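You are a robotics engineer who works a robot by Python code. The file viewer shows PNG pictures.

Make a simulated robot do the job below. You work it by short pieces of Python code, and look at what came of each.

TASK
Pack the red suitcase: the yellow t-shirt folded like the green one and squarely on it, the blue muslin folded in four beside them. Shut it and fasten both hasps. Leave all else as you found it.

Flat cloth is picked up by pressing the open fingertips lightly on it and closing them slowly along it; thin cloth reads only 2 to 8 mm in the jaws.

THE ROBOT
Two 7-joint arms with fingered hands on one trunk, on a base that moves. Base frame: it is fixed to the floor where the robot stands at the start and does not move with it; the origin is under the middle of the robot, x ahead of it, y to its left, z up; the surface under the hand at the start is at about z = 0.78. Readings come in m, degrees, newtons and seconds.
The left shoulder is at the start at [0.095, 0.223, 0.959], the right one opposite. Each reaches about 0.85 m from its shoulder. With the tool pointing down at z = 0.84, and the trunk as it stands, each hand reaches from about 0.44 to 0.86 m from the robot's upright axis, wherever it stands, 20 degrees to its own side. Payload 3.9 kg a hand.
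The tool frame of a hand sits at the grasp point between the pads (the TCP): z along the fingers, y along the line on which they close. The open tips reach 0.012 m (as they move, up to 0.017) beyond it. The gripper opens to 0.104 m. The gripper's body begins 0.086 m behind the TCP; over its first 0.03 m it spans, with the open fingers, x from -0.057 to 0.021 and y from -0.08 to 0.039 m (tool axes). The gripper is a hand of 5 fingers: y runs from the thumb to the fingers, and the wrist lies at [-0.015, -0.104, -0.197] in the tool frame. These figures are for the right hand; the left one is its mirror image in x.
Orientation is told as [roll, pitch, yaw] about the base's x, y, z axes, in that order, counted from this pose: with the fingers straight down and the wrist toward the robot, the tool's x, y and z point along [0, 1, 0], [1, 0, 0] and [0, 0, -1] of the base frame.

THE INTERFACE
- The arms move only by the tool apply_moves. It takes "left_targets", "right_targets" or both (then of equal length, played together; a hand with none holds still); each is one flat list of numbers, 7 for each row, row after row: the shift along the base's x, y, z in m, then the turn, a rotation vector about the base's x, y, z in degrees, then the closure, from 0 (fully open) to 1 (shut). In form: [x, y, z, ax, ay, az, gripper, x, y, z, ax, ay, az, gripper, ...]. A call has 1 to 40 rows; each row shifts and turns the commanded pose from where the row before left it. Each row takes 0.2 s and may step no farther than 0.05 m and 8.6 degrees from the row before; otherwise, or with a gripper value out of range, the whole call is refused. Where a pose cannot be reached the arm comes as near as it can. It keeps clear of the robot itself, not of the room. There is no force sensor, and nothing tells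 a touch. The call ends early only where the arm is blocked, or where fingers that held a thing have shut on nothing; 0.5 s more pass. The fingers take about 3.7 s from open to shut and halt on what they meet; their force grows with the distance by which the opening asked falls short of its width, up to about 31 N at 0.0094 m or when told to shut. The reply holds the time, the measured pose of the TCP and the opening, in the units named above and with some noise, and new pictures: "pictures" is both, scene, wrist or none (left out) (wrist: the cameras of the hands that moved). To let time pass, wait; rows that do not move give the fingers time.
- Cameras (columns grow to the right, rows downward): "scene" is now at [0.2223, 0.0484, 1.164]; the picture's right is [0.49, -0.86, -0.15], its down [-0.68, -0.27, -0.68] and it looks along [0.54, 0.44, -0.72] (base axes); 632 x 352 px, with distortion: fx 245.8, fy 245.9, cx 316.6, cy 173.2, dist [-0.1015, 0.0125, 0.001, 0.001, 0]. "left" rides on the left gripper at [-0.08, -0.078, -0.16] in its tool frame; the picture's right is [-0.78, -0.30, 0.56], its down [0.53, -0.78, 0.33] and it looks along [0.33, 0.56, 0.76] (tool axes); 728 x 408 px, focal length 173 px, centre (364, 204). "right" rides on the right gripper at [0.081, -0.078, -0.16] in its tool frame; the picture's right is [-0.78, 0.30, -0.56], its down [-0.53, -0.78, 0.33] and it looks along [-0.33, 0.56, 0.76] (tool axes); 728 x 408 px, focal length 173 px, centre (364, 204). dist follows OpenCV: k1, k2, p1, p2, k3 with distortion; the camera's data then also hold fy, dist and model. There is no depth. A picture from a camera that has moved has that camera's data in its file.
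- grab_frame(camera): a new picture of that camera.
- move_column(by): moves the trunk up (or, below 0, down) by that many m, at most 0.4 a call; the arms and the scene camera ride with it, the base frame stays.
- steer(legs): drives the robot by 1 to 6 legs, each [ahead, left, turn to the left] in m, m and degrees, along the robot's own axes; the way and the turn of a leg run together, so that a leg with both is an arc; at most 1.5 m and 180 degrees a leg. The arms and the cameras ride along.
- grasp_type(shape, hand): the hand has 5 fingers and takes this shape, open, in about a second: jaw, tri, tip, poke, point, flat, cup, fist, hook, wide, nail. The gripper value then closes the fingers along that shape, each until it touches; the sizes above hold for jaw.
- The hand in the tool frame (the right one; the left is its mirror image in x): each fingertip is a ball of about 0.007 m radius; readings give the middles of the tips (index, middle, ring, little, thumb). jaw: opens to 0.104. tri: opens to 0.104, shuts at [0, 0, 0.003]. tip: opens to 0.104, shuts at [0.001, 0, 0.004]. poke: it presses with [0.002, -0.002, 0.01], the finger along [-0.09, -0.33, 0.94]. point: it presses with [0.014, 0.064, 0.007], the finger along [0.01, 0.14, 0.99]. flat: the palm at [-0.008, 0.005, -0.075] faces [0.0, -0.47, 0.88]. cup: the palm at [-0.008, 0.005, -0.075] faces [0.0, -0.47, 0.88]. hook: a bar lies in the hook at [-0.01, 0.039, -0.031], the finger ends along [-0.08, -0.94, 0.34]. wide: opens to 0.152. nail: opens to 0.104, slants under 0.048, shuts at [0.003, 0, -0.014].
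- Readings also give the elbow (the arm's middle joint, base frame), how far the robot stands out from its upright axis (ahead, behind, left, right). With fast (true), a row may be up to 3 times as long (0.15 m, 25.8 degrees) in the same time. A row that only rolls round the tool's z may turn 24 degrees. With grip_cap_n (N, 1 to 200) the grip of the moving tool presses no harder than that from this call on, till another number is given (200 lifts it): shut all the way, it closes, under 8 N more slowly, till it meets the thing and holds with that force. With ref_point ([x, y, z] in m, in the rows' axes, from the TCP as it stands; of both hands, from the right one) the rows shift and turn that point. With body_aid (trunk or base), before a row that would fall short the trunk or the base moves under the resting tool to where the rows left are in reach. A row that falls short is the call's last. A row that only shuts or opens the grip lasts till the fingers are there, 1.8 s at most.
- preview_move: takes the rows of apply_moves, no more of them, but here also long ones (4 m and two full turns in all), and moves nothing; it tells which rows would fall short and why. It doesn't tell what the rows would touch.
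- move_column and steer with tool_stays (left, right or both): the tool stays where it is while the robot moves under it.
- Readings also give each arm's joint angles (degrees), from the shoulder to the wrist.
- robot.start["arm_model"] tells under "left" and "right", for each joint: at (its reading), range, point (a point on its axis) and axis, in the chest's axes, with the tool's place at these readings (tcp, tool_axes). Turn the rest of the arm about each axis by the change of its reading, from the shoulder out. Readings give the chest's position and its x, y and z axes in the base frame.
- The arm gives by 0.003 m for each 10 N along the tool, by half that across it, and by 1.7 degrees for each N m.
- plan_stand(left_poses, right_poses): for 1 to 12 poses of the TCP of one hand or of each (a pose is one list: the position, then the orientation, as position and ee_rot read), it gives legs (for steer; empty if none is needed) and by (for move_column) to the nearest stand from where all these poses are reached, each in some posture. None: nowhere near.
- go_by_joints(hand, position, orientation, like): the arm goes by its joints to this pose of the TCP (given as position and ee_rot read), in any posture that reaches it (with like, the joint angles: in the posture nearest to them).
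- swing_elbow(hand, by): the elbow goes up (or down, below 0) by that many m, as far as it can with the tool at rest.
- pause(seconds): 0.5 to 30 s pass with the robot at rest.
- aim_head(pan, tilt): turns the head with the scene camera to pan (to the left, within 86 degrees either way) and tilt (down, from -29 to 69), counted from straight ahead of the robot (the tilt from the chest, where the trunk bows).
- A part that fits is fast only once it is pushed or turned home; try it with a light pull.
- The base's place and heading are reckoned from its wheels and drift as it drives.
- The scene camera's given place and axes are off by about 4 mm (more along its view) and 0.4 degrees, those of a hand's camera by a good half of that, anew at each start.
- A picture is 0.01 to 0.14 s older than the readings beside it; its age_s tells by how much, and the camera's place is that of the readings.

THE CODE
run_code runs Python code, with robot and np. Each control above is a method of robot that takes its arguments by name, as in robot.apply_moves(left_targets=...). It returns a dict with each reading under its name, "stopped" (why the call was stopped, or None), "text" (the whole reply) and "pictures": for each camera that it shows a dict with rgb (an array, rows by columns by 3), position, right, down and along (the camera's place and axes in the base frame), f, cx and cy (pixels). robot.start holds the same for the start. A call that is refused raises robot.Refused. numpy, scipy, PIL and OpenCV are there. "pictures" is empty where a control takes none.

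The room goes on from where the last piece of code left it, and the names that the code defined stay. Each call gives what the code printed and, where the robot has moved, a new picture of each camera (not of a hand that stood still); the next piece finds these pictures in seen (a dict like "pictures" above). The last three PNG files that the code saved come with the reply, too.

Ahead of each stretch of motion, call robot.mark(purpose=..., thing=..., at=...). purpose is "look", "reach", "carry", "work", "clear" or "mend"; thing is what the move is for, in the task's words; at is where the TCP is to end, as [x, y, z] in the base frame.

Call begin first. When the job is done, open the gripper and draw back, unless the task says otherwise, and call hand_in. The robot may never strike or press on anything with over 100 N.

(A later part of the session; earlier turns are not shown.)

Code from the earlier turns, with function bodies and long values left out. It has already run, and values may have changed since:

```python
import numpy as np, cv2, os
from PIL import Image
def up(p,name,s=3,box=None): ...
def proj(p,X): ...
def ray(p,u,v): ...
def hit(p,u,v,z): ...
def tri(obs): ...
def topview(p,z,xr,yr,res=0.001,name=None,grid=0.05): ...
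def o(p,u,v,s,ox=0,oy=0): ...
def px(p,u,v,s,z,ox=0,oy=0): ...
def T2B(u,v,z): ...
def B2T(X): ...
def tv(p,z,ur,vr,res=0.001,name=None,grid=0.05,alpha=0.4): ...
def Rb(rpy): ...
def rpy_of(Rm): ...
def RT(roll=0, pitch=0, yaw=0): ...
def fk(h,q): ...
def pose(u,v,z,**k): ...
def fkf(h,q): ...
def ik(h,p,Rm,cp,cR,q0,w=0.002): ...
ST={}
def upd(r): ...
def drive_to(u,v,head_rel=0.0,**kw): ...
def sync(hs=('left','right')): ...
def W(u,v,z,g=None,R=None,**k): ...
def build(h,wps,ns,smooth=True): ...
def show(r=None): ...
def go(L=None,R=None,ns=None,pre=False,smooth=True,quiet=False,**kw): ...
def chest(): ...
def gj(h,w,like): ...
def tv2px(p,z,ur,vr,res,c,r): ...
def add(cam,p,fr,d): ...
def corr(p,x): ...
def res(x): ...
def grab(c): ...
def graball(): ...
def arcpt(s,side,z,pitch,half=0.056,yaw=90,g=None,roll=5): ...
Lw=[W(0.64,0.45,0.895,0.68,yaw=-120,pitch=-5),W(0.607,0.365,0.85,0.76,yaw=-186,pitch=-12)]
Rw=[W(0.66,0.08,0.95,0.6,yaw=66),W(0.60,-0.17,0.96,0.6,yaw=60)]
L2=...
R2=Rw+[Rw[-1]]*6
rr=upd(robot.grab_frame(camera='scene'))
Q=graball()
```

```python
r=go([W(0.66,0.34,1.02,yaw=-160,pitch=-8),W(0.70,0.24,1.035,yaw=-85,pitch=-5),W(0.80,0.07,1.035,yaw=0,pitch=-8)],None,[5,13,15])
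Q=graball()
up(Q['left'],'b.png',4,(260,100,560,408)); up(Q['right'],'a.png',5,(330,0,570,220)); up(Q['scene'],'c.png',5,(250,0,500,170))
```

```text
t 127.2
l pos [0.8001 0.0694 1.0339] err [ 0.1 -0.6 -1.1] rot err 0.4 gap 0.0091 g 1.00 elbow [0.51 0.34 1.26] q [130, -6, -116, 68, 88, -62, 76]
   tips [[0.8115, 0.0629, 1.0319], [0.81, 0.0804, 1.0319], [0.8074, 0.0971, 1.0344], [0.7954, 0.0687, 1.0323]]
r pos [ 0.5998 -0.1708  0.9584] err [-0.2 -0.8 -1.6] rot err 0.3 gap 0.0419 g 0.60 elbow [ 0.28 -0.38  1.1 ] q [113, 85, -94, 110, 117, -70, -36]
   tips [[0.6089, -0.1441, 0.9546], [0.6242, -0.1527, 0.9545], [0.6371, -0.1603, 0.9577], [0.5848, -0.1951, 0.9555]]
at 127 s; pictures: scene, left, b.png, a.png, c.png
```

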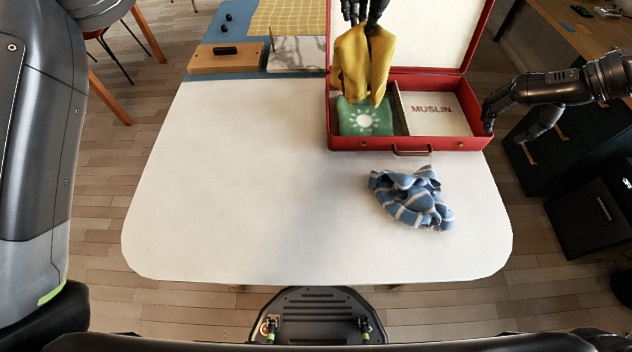

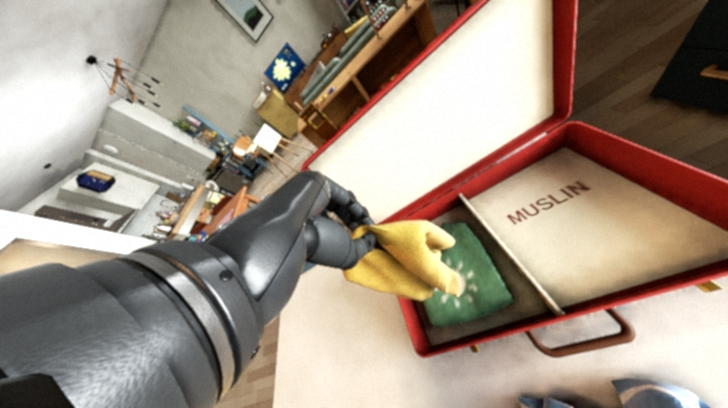

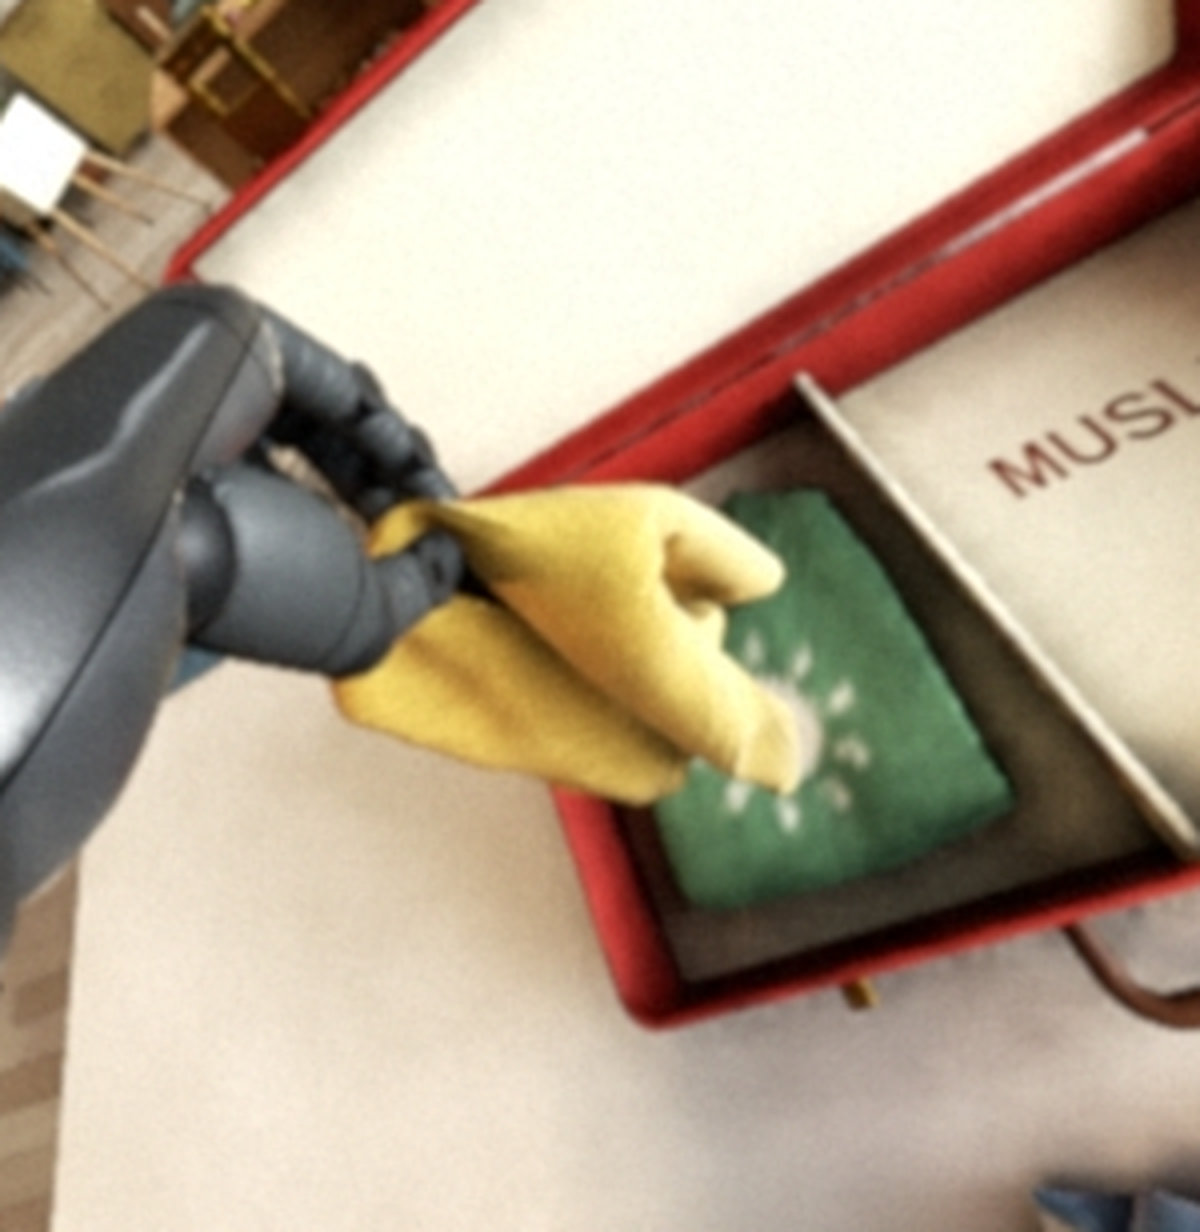

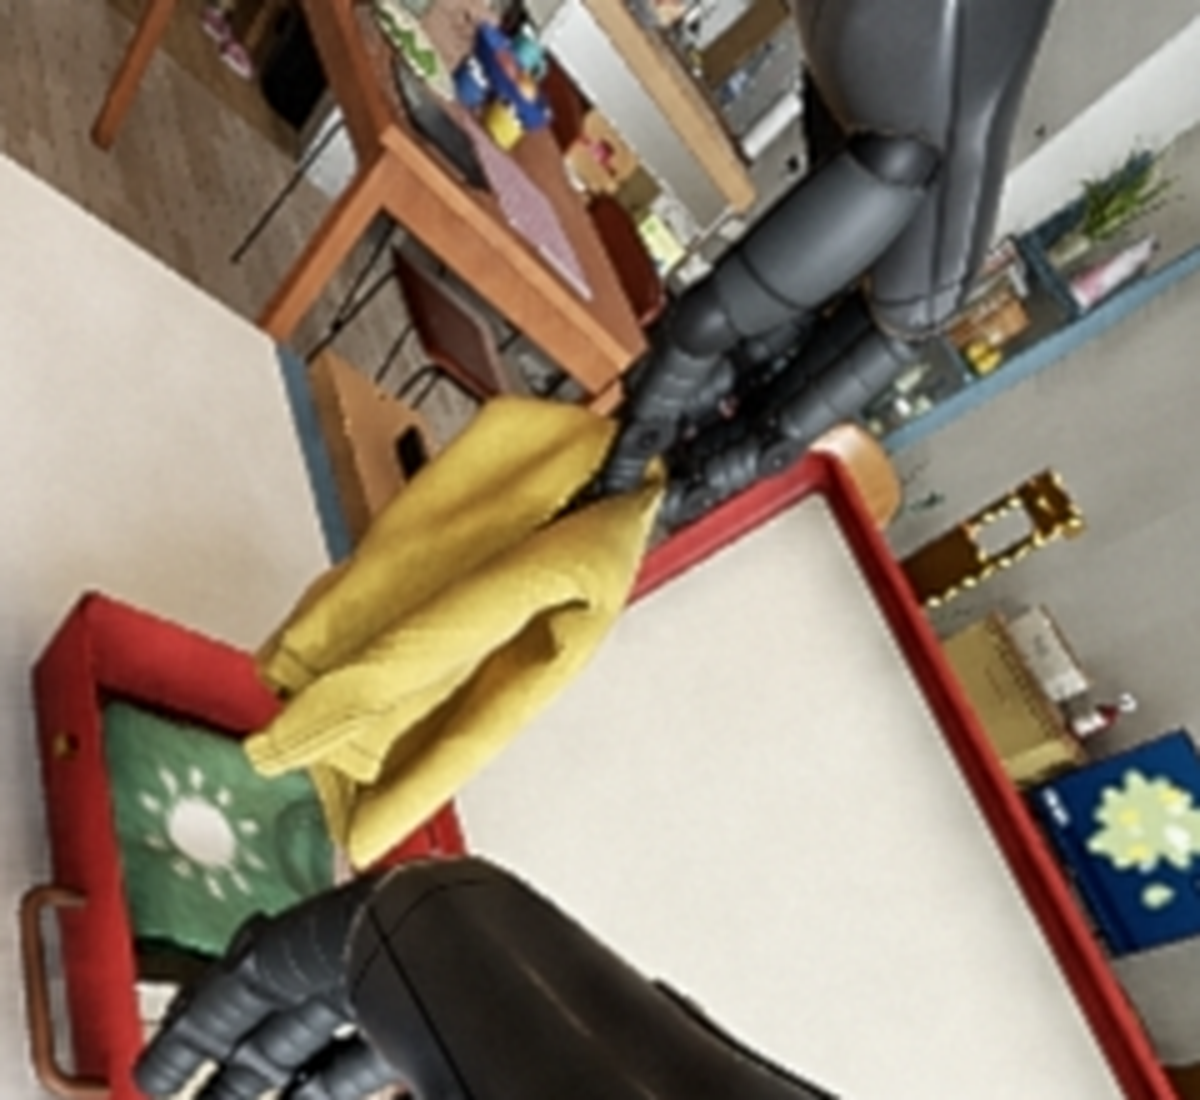

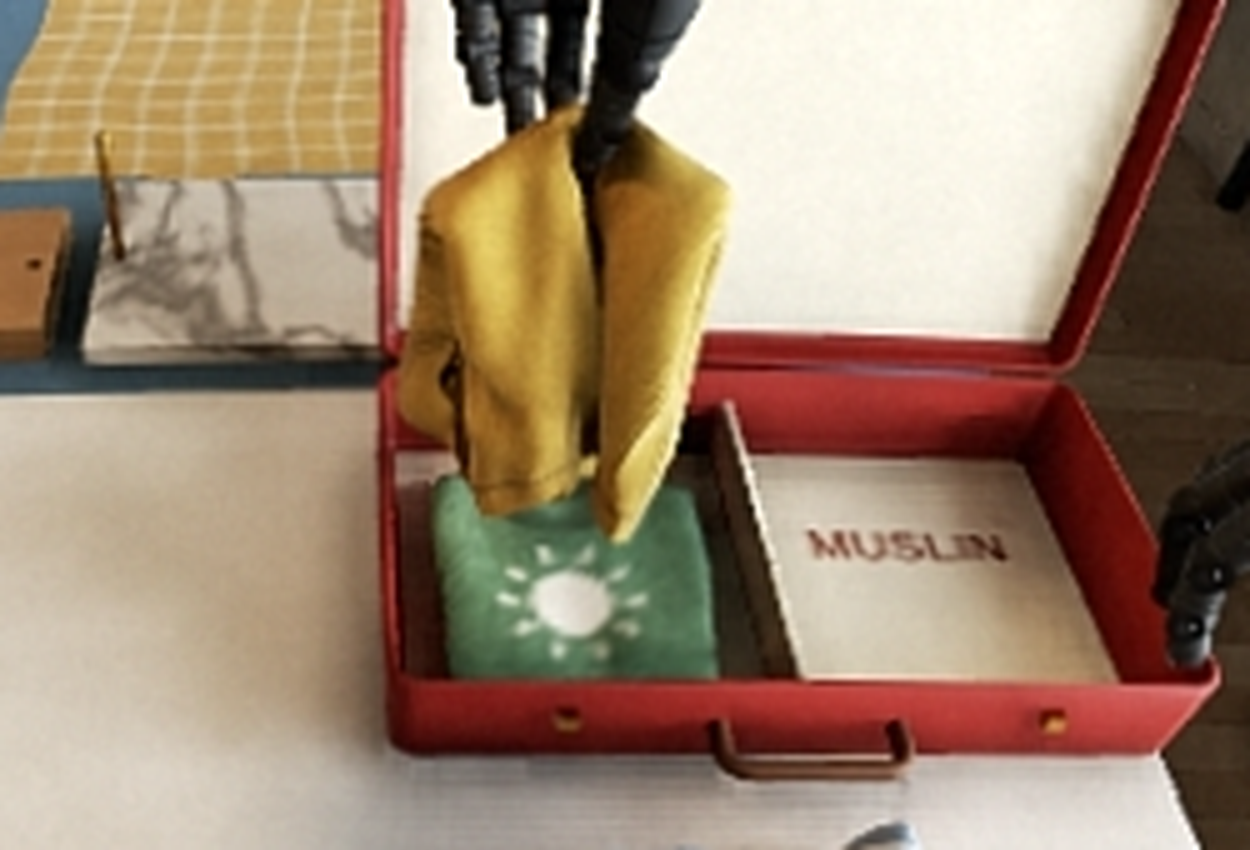

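```python
X,e=tri([o(Q['right'],358,863,5,330,0),o(Q['left'],783,572,4,260,100)]); print('collar corner',B2T(X),e)
X,e=tri([o(Q['right'],255,760,5,330,0),o(Q['left'],790,790,4,260,100),o(Q['scene'],618,540,5,250,0)]); print('hem R',B2T(X),e)
X,e=tri([o(Q['right'],262,665,5,330,0),o(Q['scene'],485,512,5,250,0)]); print('hem L',B2T(X),e)
X,e=tri([o(Q['left'],650,487,4,260,100),o(Q['scene'],728,190,5,250,0)]); print('fold R',B2T(X),e)
X,e=tri([o(Q['left'],340,700,4,260,100),o(Q['scene'],428,200,5,250,0),o(Q['right'],505,402,5,330,0)]); print('fold L',B2T(X),e)
Lw=[W(0.68,0.24,1.03,yaw=0,pitch=0),W(0.555,0.29,0.985,yaw=0,pitch=8),W(0.575,0.29,0.955,yaw=0,pitch=12),W(0.655,0.29,0.895,yaw=0,pitch=20),W(0.715,0.29,0.835,yaw=0,pitch=28),W(0.735,0.29,0.808,yaw=0,pitch=32)]
r=go(Lw,None,[7,7,3,6,5,3],pre=True)
```

```text
collar corner [0.80695845 0.00141606 0.86799886] [0.8, 1.2]
hem R [0.73746444 0.03868487 0.8769917 ] [2.4, 3.6, 0.8]
hem L [0.76229968 0.10027232 0.87232334] [0.6, 0.7]
fold R [0.78855344 0.01443195 1.0185138 ] [1.5, 0.7]
fold L [0.78442989 0.13228348 1.01038268] [3.4, 2.4, 1.0]
left rows 31 max step 0.036 m 1.6 deg
every row is in reach
left fingertips at the last pose, as now bent (base frame): [[0.623, 0.493, 0.799], [0.617, 0.509, 0.799], [0.611, 0.525, 0.803], [0.614, 0.542, 0.812], [0.609, 0.495, 0.809]]
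at 130 s; pictures: scene
```

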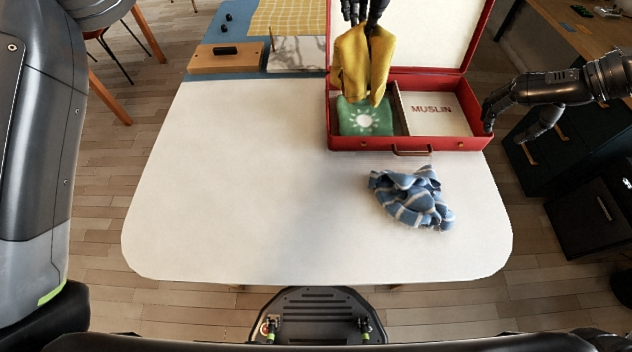

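```python
robot.mark(purpose="mend",thing="folded yellow t-shirt, lay down to regrip with two hands",at=list(T2B(0.735,0.29,0.808)))
Lw=[W(0.68,0.24,1.03,yaw=0,pitch=0),W(0.545,0.29,0.985,yaw=0,pitch=8),W(0.575,0.29,0.948,yaw=0,pitch=12),W(0.66,0.29,0.90,yaw=0,pitch=20),W(0.72,0.29,0.84,yaw=0,pitch=28),W(0.735,0.29,0.81,yaw=0,pitch=32)]
Rw=[W(0.60,-0.14,0.96),W(0.61,-0.08,0.955,yaw=65),W(0.615,-0.06,0.95),W(0.62,-0.02,0.945),W(0.63,0.02,0.94,yaw=72),W(0.635,0.04,0.94)]
r=go(Lw,Rw,[7,8,4,6,5,3])
Q=graball()
up(Q['left'],'b.png',4,(260,100,600,408)); up(Q['right'],'a.png',5,(220,30,480,260))
Image.fromarray(np.hstack([tv(Q[k],0.80,(0.50,0.80),(0.15,0.45),0.0005) for k in ('scene','right','left')])).save('c.png')
```

```text
t 136.8
l pos [0.7351 0.2901 0.8087] err [ 0.1  0.1 -1.3] rot err 0.2 gap 0.0091 g 1.00 elbow [0.54 0.5  1.14] q [108, 22, -120, 75, 104, -66, 48]
   tips [[0.7419, 0.2839, 0.8002], [0.7405, 0.3011, 0.8012], [0.7411, 0.3178, 0.8046], [0.7305, 0.2894, 0.8105]]
r pos [0.6348 0.0396 0.9386] err [-0.2 -0.4 -1.4] rot err 0.4 gap 0.0419 g 0.60 elbow [ 0.44 -0.31  1.13] q [110, 55, -97, 113, 109, -55, -18]
   tips [[0.6381, 0.0676, 0.9349], [0.6549, 0.0623, 0.9348], [0.6691, 0.0576, 0.9379], [0.6251, 0.0126, 0.9357]]
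at 137 s; pictures: scene, right, left, b.png, a.png, c.png
```

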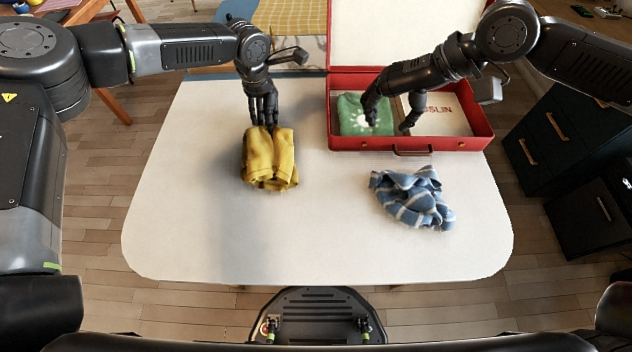

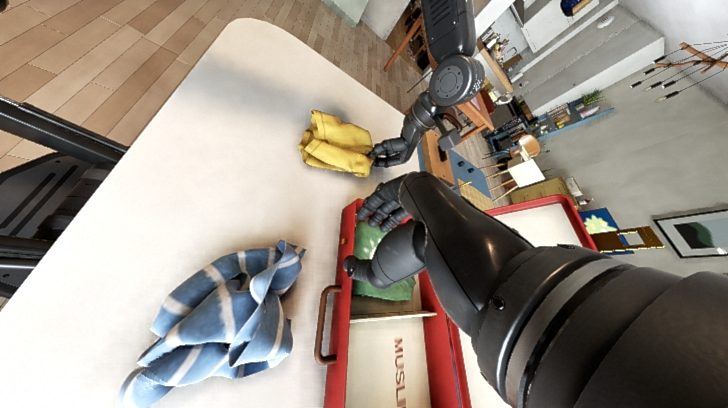

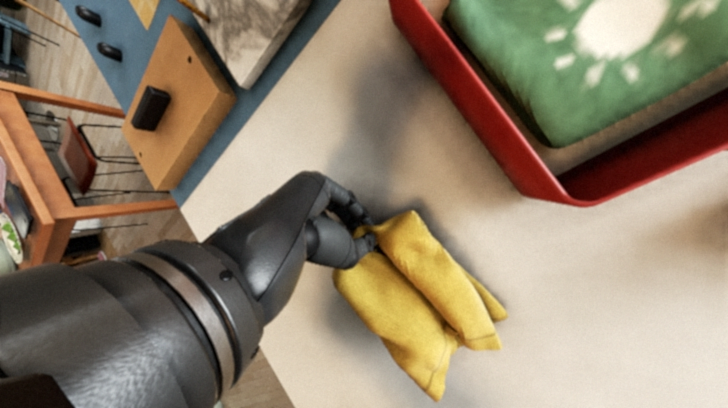

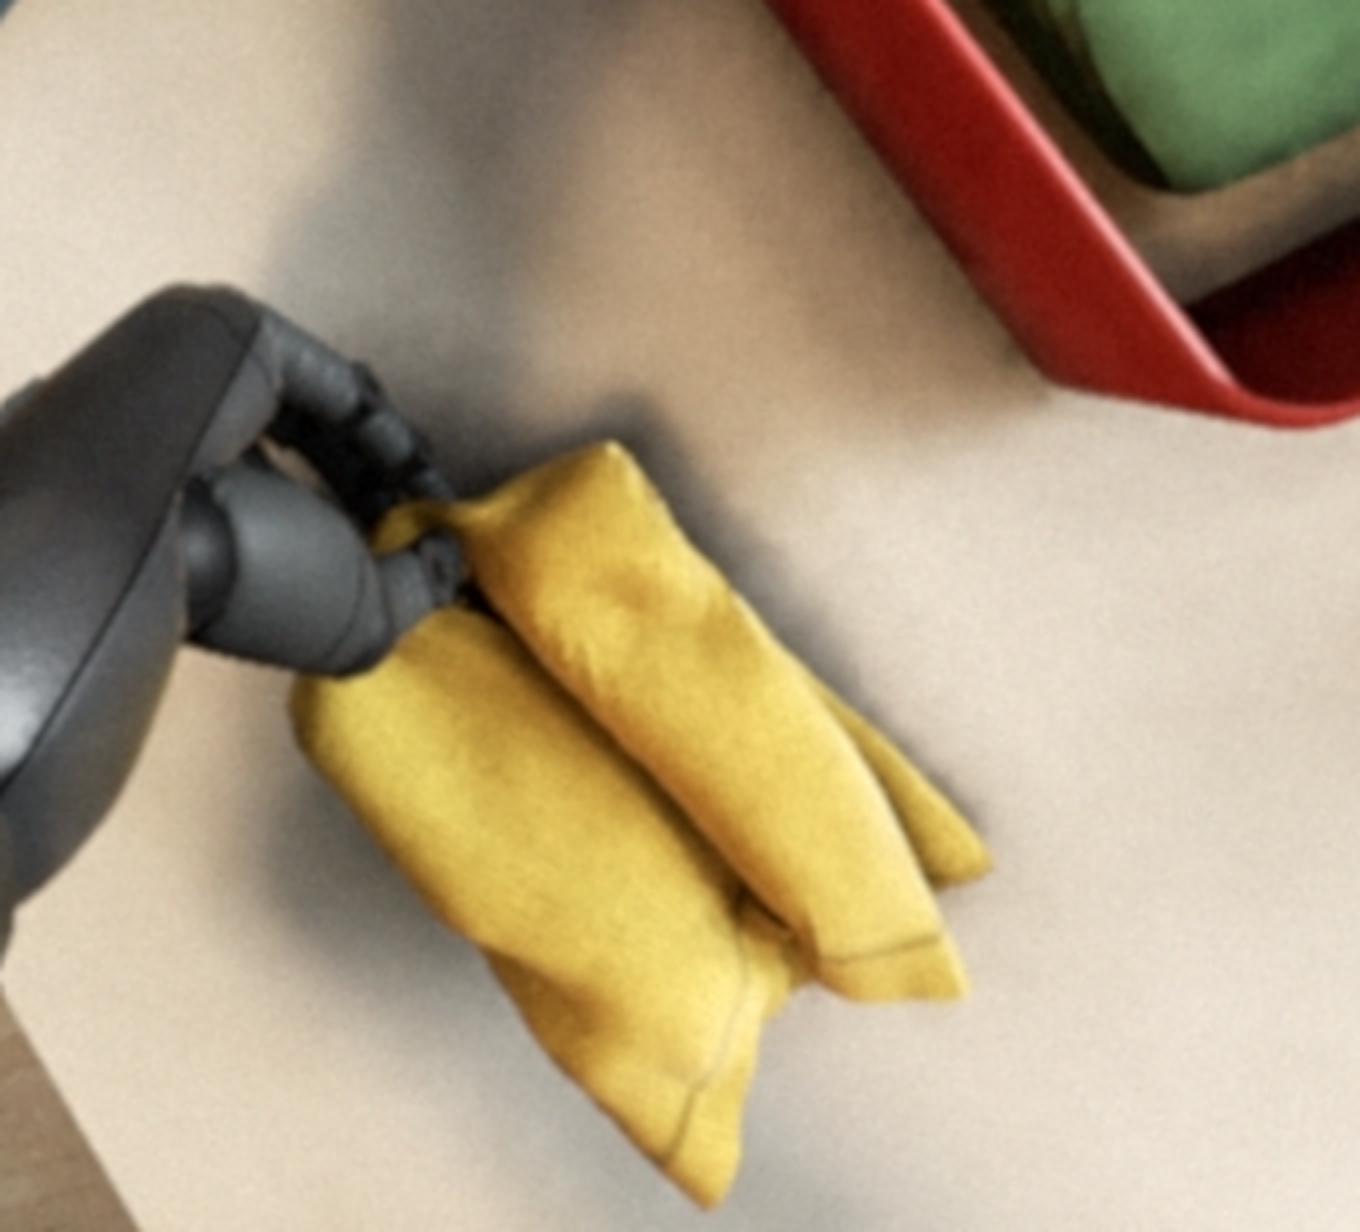

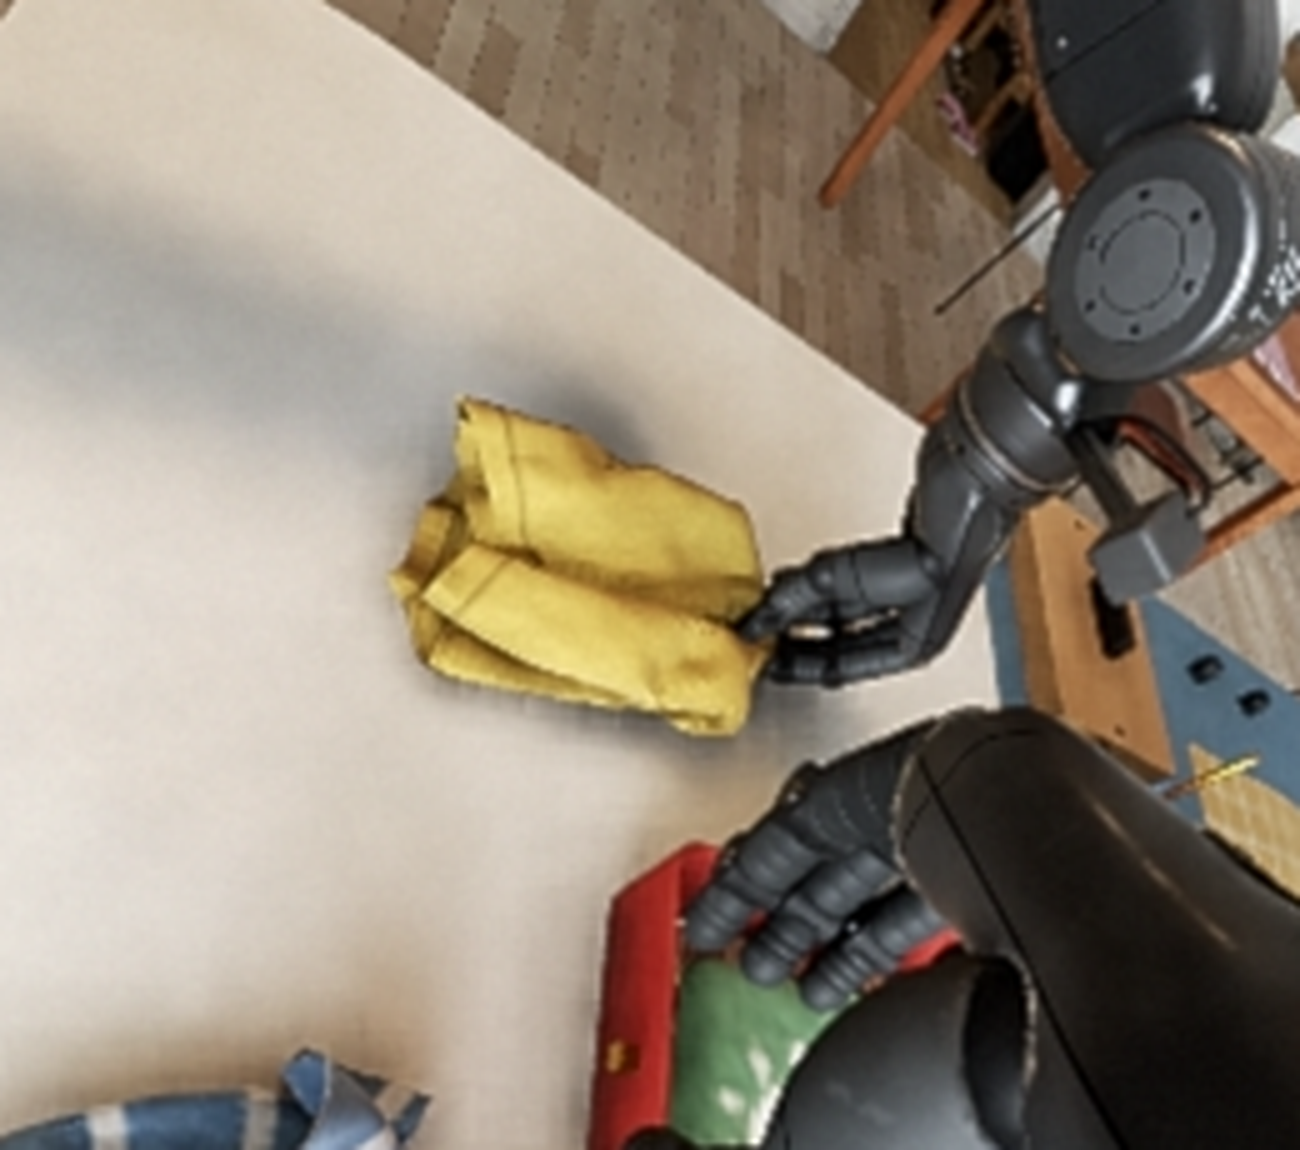

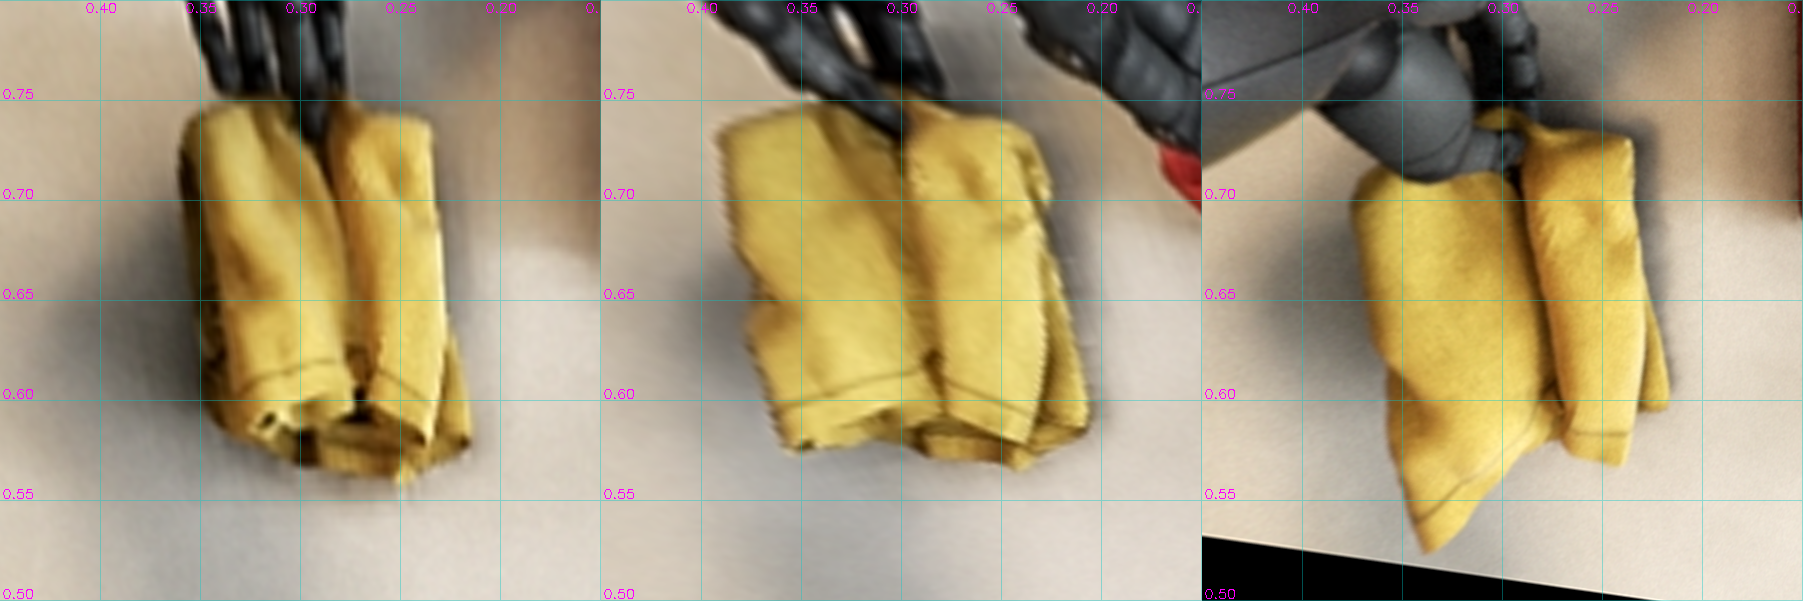

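```python
r=go([W(0.737,0.29,0.806,1.0,yaw=0,pitch=30),W(0.742,0.29,0.808,0.74,yaw=0,pitch=26),W(0.765,0.295,0.83,0.74,yaw=-8,pitch=20),W(0.73,0.33,0.885,0.8,yaw=-45,pitch=8),W(0.66,0.37,0.89,0.85,yaw=-82,roll=-5)],
     [W(0.635,0.04,0.94),W(0.637,0.07,0.935),W(0.64,0.10,0.925),W(0.645,0.16,0.905,0.8,yaw=85),W(0.65,0.20,0.89,0.85,yaw=94,roll=5)],[1,6,3,6,6])
Q=graball()
up(Q['left'],'b.png',5,(280,100,560,380)); up(Q['right'],'a.png',5,(180,80,460,360))
Image.fromarray(np.hstack([tv(Q[k],0.80,(0.50,0.80),(0.15,0.45),0.0005) for k in ('scene','right','left')])).save('c.png')
```

```text
t 144.4
l pos [0.6601 0.3693 0.8889] err [ 0.1 -0.7 -1.1] rot err 0.3 gap 0.0161 g 0.85 elbow [0.41 0.67 1.1 ] q [101, 60, -97, 100, 124, -57, -53]
   tips [[0.6566, 0.3533, 0.8862], [0.6729, 0.3552, 0.8864], [0.6887, 0.3573, 0.8901], [0.6573, 0.3842, 0.8842]]
r pos [0.6503 0.1993 0.8882] err [ 0.3 -0.7 -1.8] rot err 0.2 gap 0.0138 g 0.85 elbow [ 0.53 -0.19  1.09] q [98, 29, -93, 96, 113, -51, -36]
   tips [[0.6432, 0.2146, 0.8858], [0.6598, 0.2151, 0.8854], [0.6758, 0.216, 0.8892], [0.6513, 0.1839, 0.8829]]
at 144 s; pictures: scene, right, left, b.png, a.png, c.png
```

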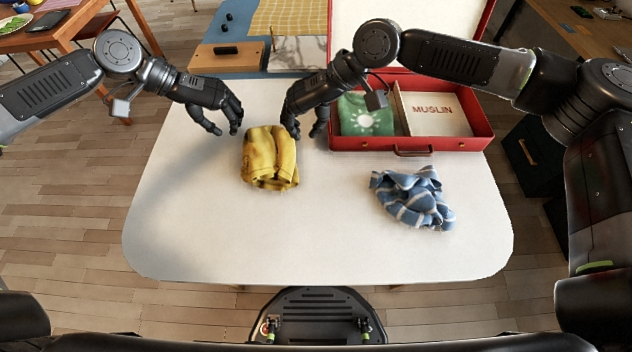

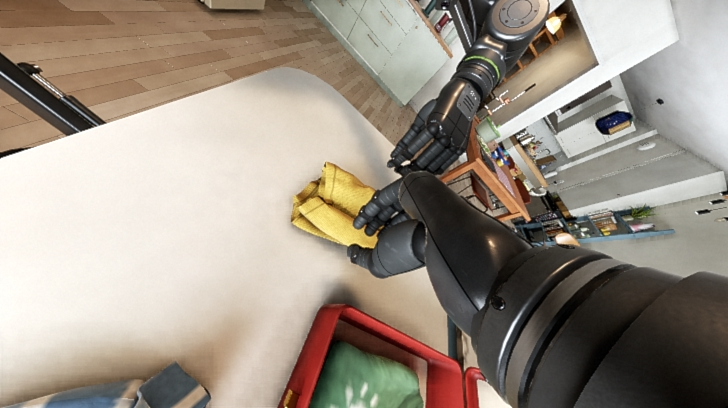

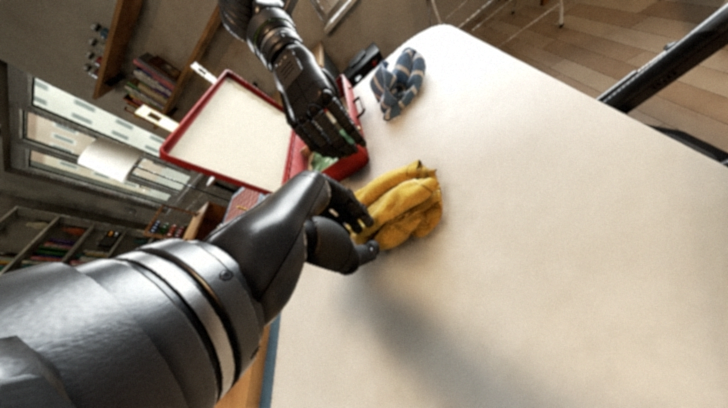

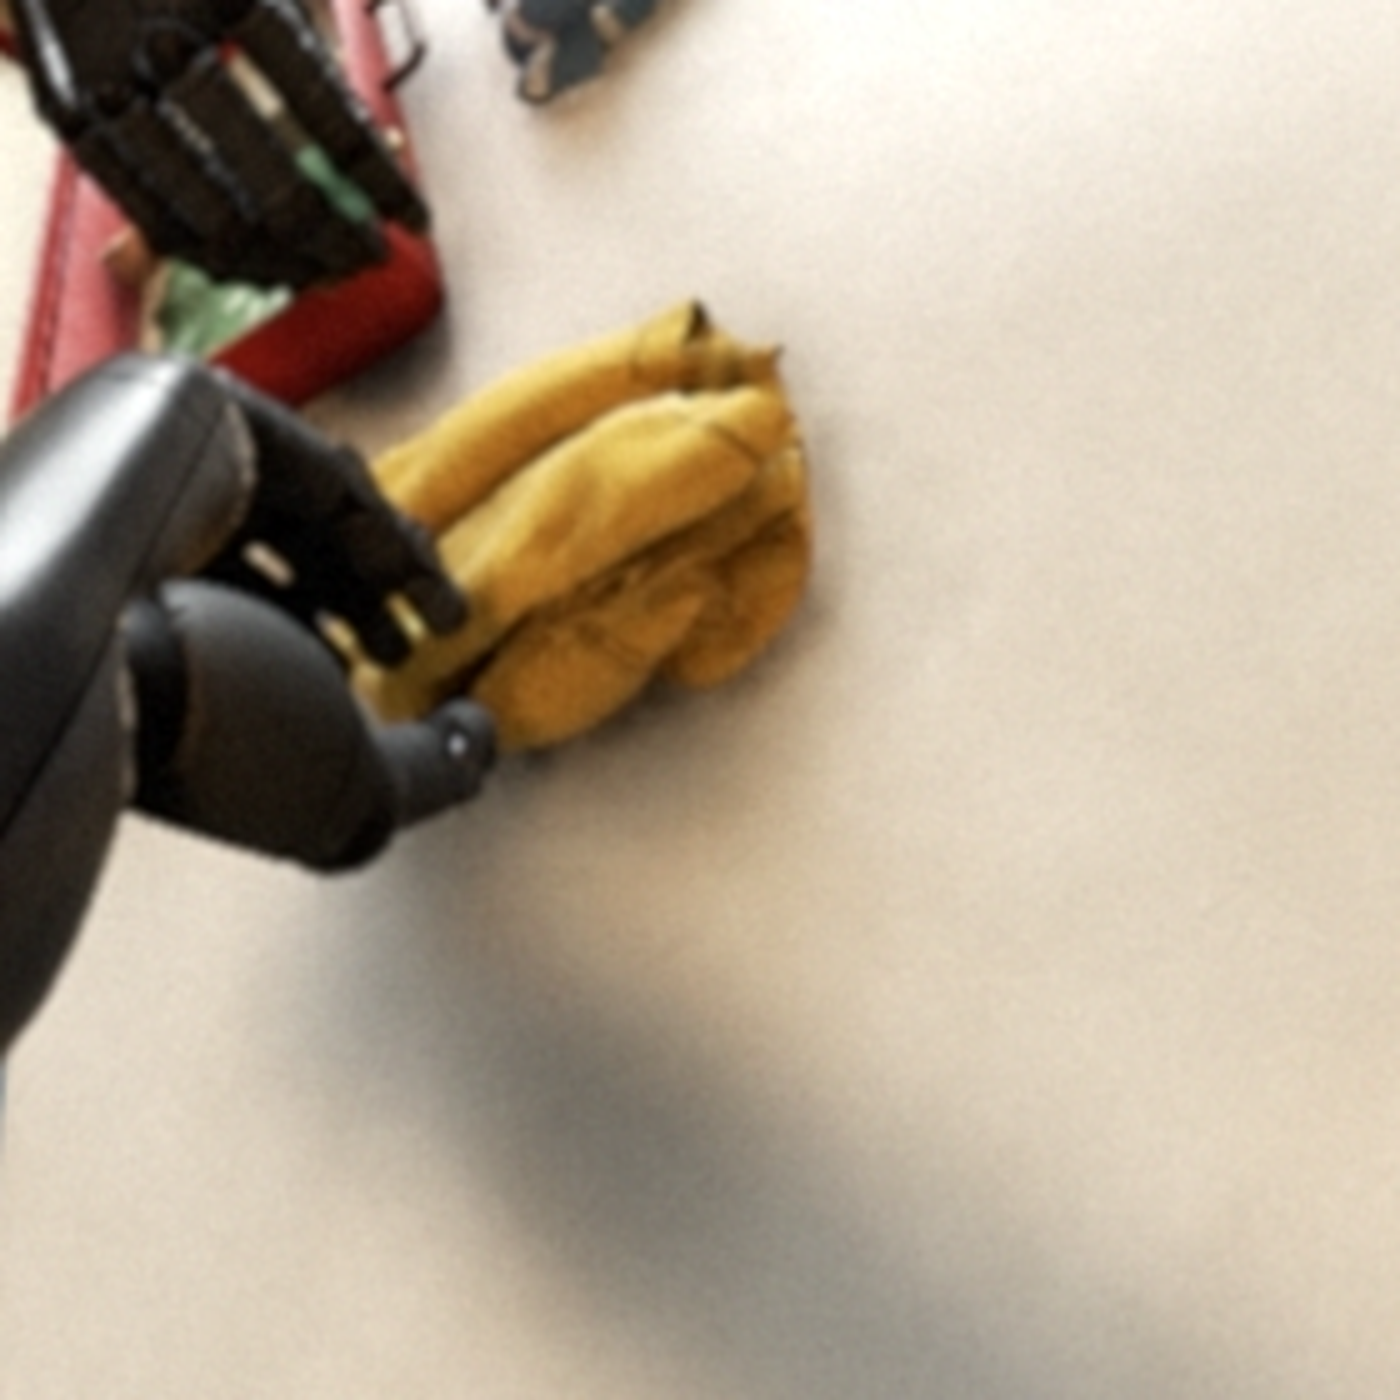

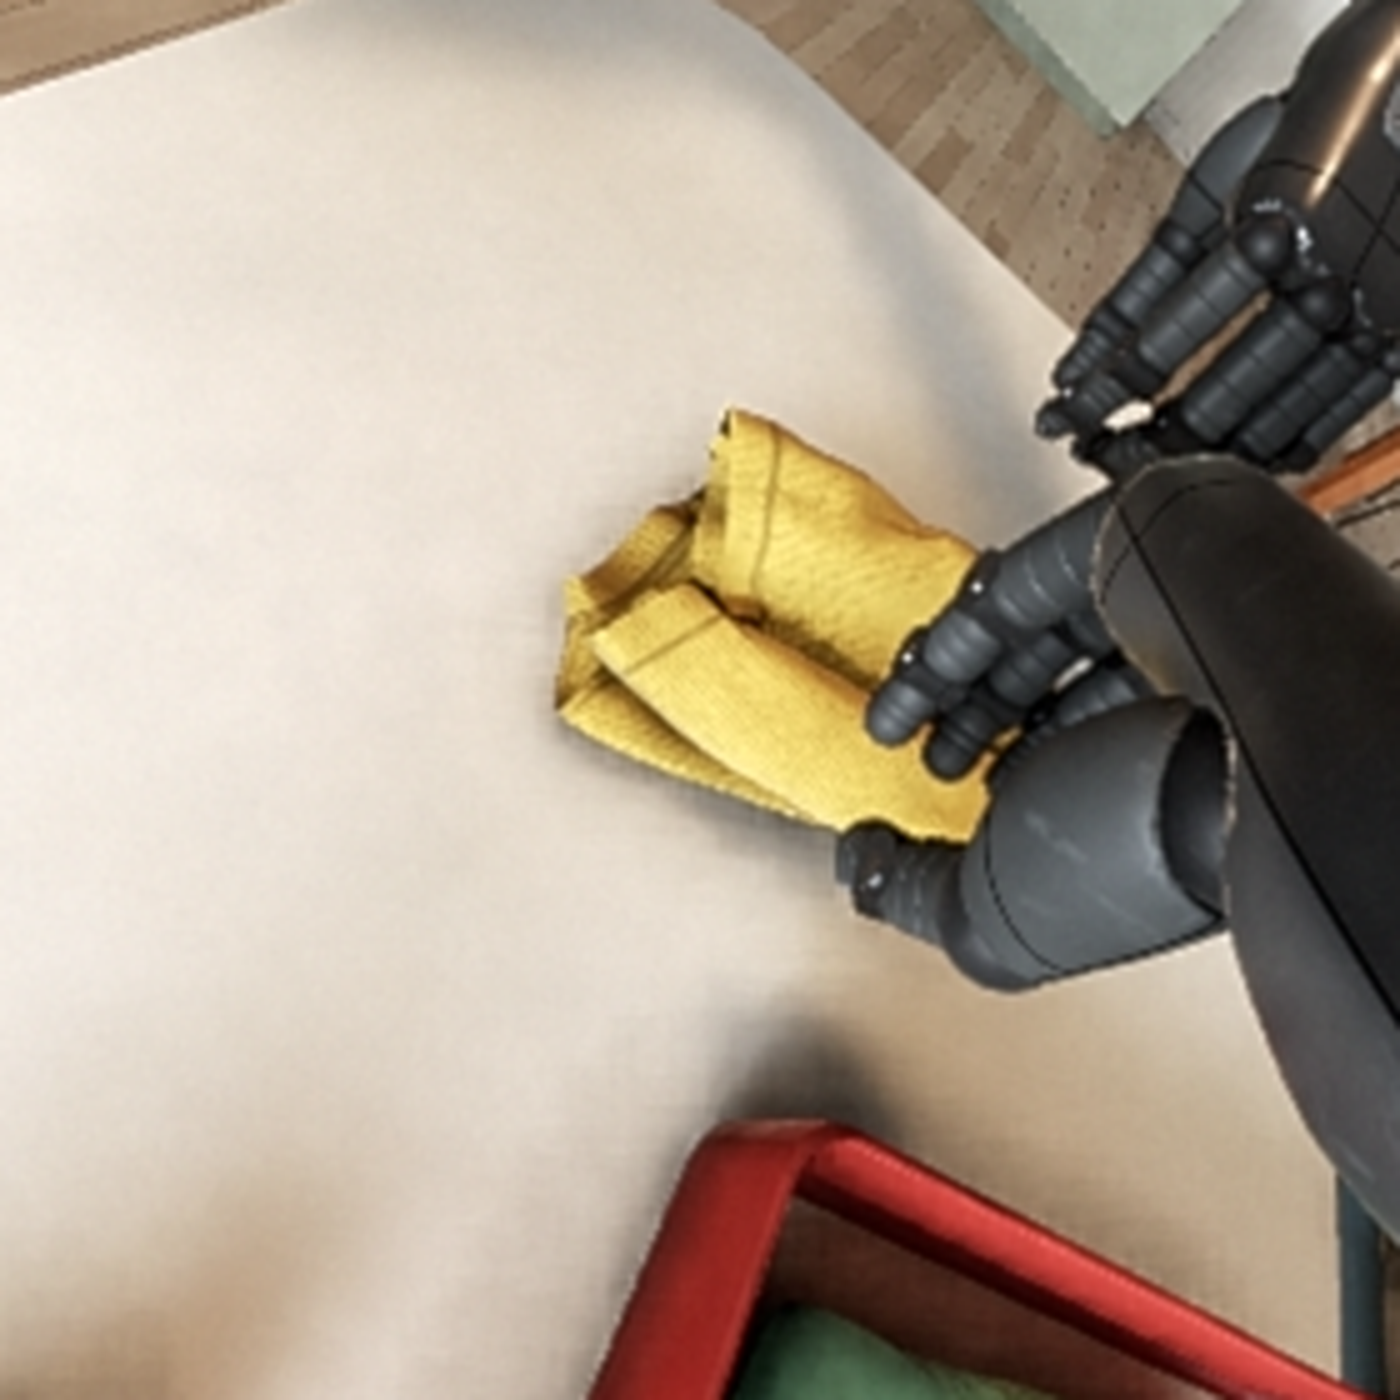

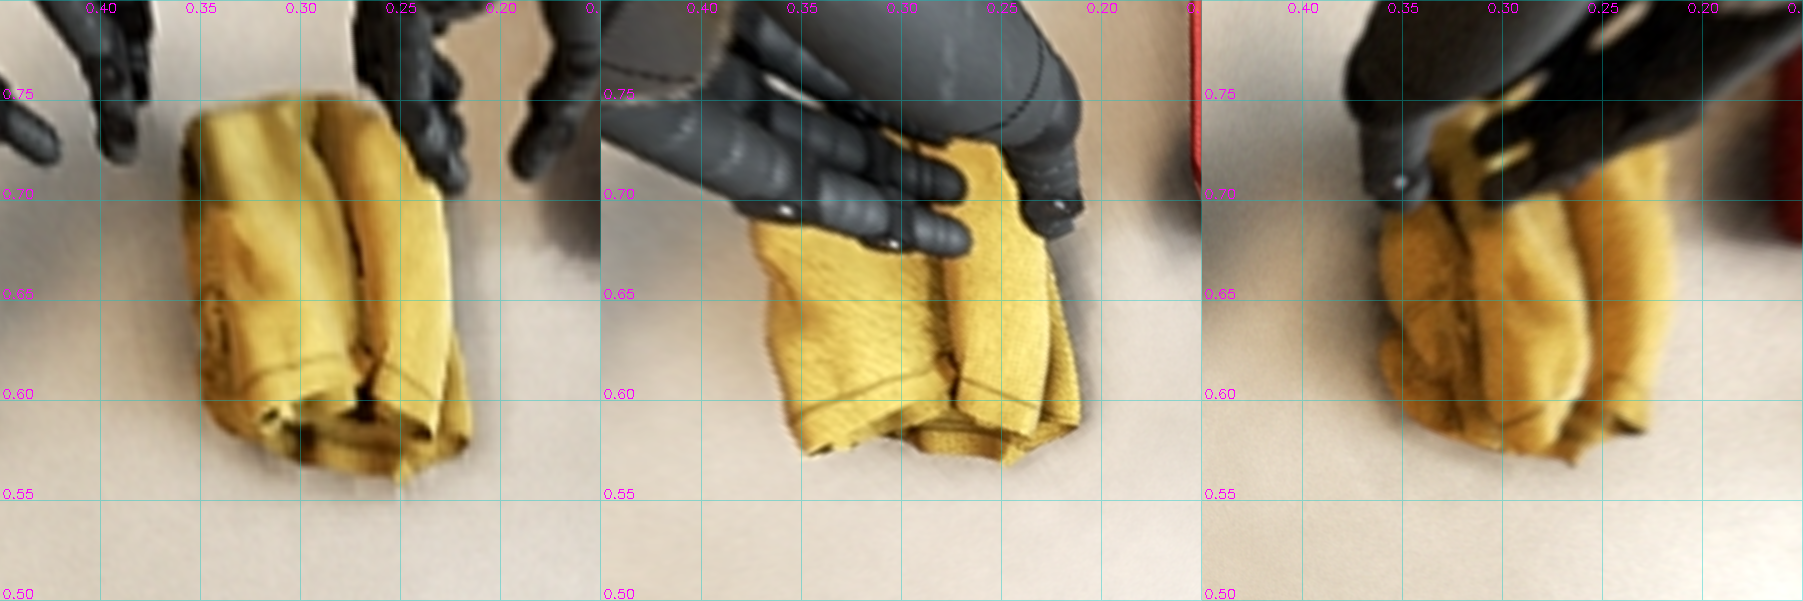

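```python
robot.mark(purpose="mend",thing="folded yellow t-shirt, smooth the hem half",at=list(T2B(0.615,0.345,0.81)))
kl=dict(yaw=-83,roll=-12); kr=dict(yaw=97,roll=12)
Lw=[W(0.615,0.312,0.86,0.95,**kl),W(0.612,0.316,0.818),W(0.61,0.345,0.81),W(0.66,0.36,0.85,0.8,yaw=-83,roll=-8),W(0.715,0.352,0.85,0.73,yaw=-80,roll=-7)]
Rw=[W(0.622,0.228,0.86,0.95,**kr),W(0.62,0.236,0.812),W(0.622,0.216,0.806),W(0.67,0.22,0.85,0.8,yaw=95,roll=8),W(0.72,0.24,0.85,0.73,yaw=92,roll=7)]
r=go(Lw,Rw,[4,4,4,4,4],pre=True)
if 'every row' in r['text']:
    r=go(Lw,Rw,[4,4,4,4,4])
    Q=graball()
    up(Q['left'],'b.png',5,(300,100,580,380)); up(Q['right'],'a.png',5,(150,80,430,360))
    Image.fromarray(np.hstack([tv(Q[k],0.80,(0.50,0.80),(0.15,0.45),0.0005) for k in ('scene','right','left')])).save('c.png')
```

```text
left rows 20 max step 0.028 m 1.8 deg
right rows 20 max step 0.022 m 1.9 deg
every row is in reach
left fingertips at the last pose, as now bent (base frame): [[0.578, 0.534, 0.847], [0.593, 0.541, 0.847], [0.608, 0.548, 0.85], [0.621, 0.555, 0.862], [0.569, 0.564, 0.844]]
right fingertips at the last pose, as now bent (base frame): [[0.604, 0.457, 0.846], [0.62, 0.463, 0.846], [0.635, 0.468, 0.85], [0.65, 0.474, 0.863], [0.62, 0.43, 0.843]]
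t 148.9
l pos [0.7155 0.3514 0.8492] err [ 0.5 -0.6 -0.8] rot err 0.2 gap 0.0265 g 0.73 elbow [0.45 0.64 1.08] q [94, 51, -96, 87, 126, -55, -58]
   tips [[0.7132, 0.3294, 0.8476], [0.7298, 0.3327, 0.8472], [0.7454, 0.3354, 0.8507], [0.7117, 0.372, 0.8431]]
r pos [0.7196 0.2395 0.8486] err [-0.4 -0.5 -1.4] rot err 0.4 gap 0.0281 g 0.73 elbow [ 0.55 -0.13  1.06] q [91, 17, -90, 74, 116, -52, -47]
   tips [[0.7128, 0.2609, 0.8471], [0.7306, 0.2615, 0.847], [0.7457, 0.262, 0.8503], [0.7218, 0.2178, 0.8426]]
at 149 s; pictures: scene, right, left, b.png, a.png, c.png
```

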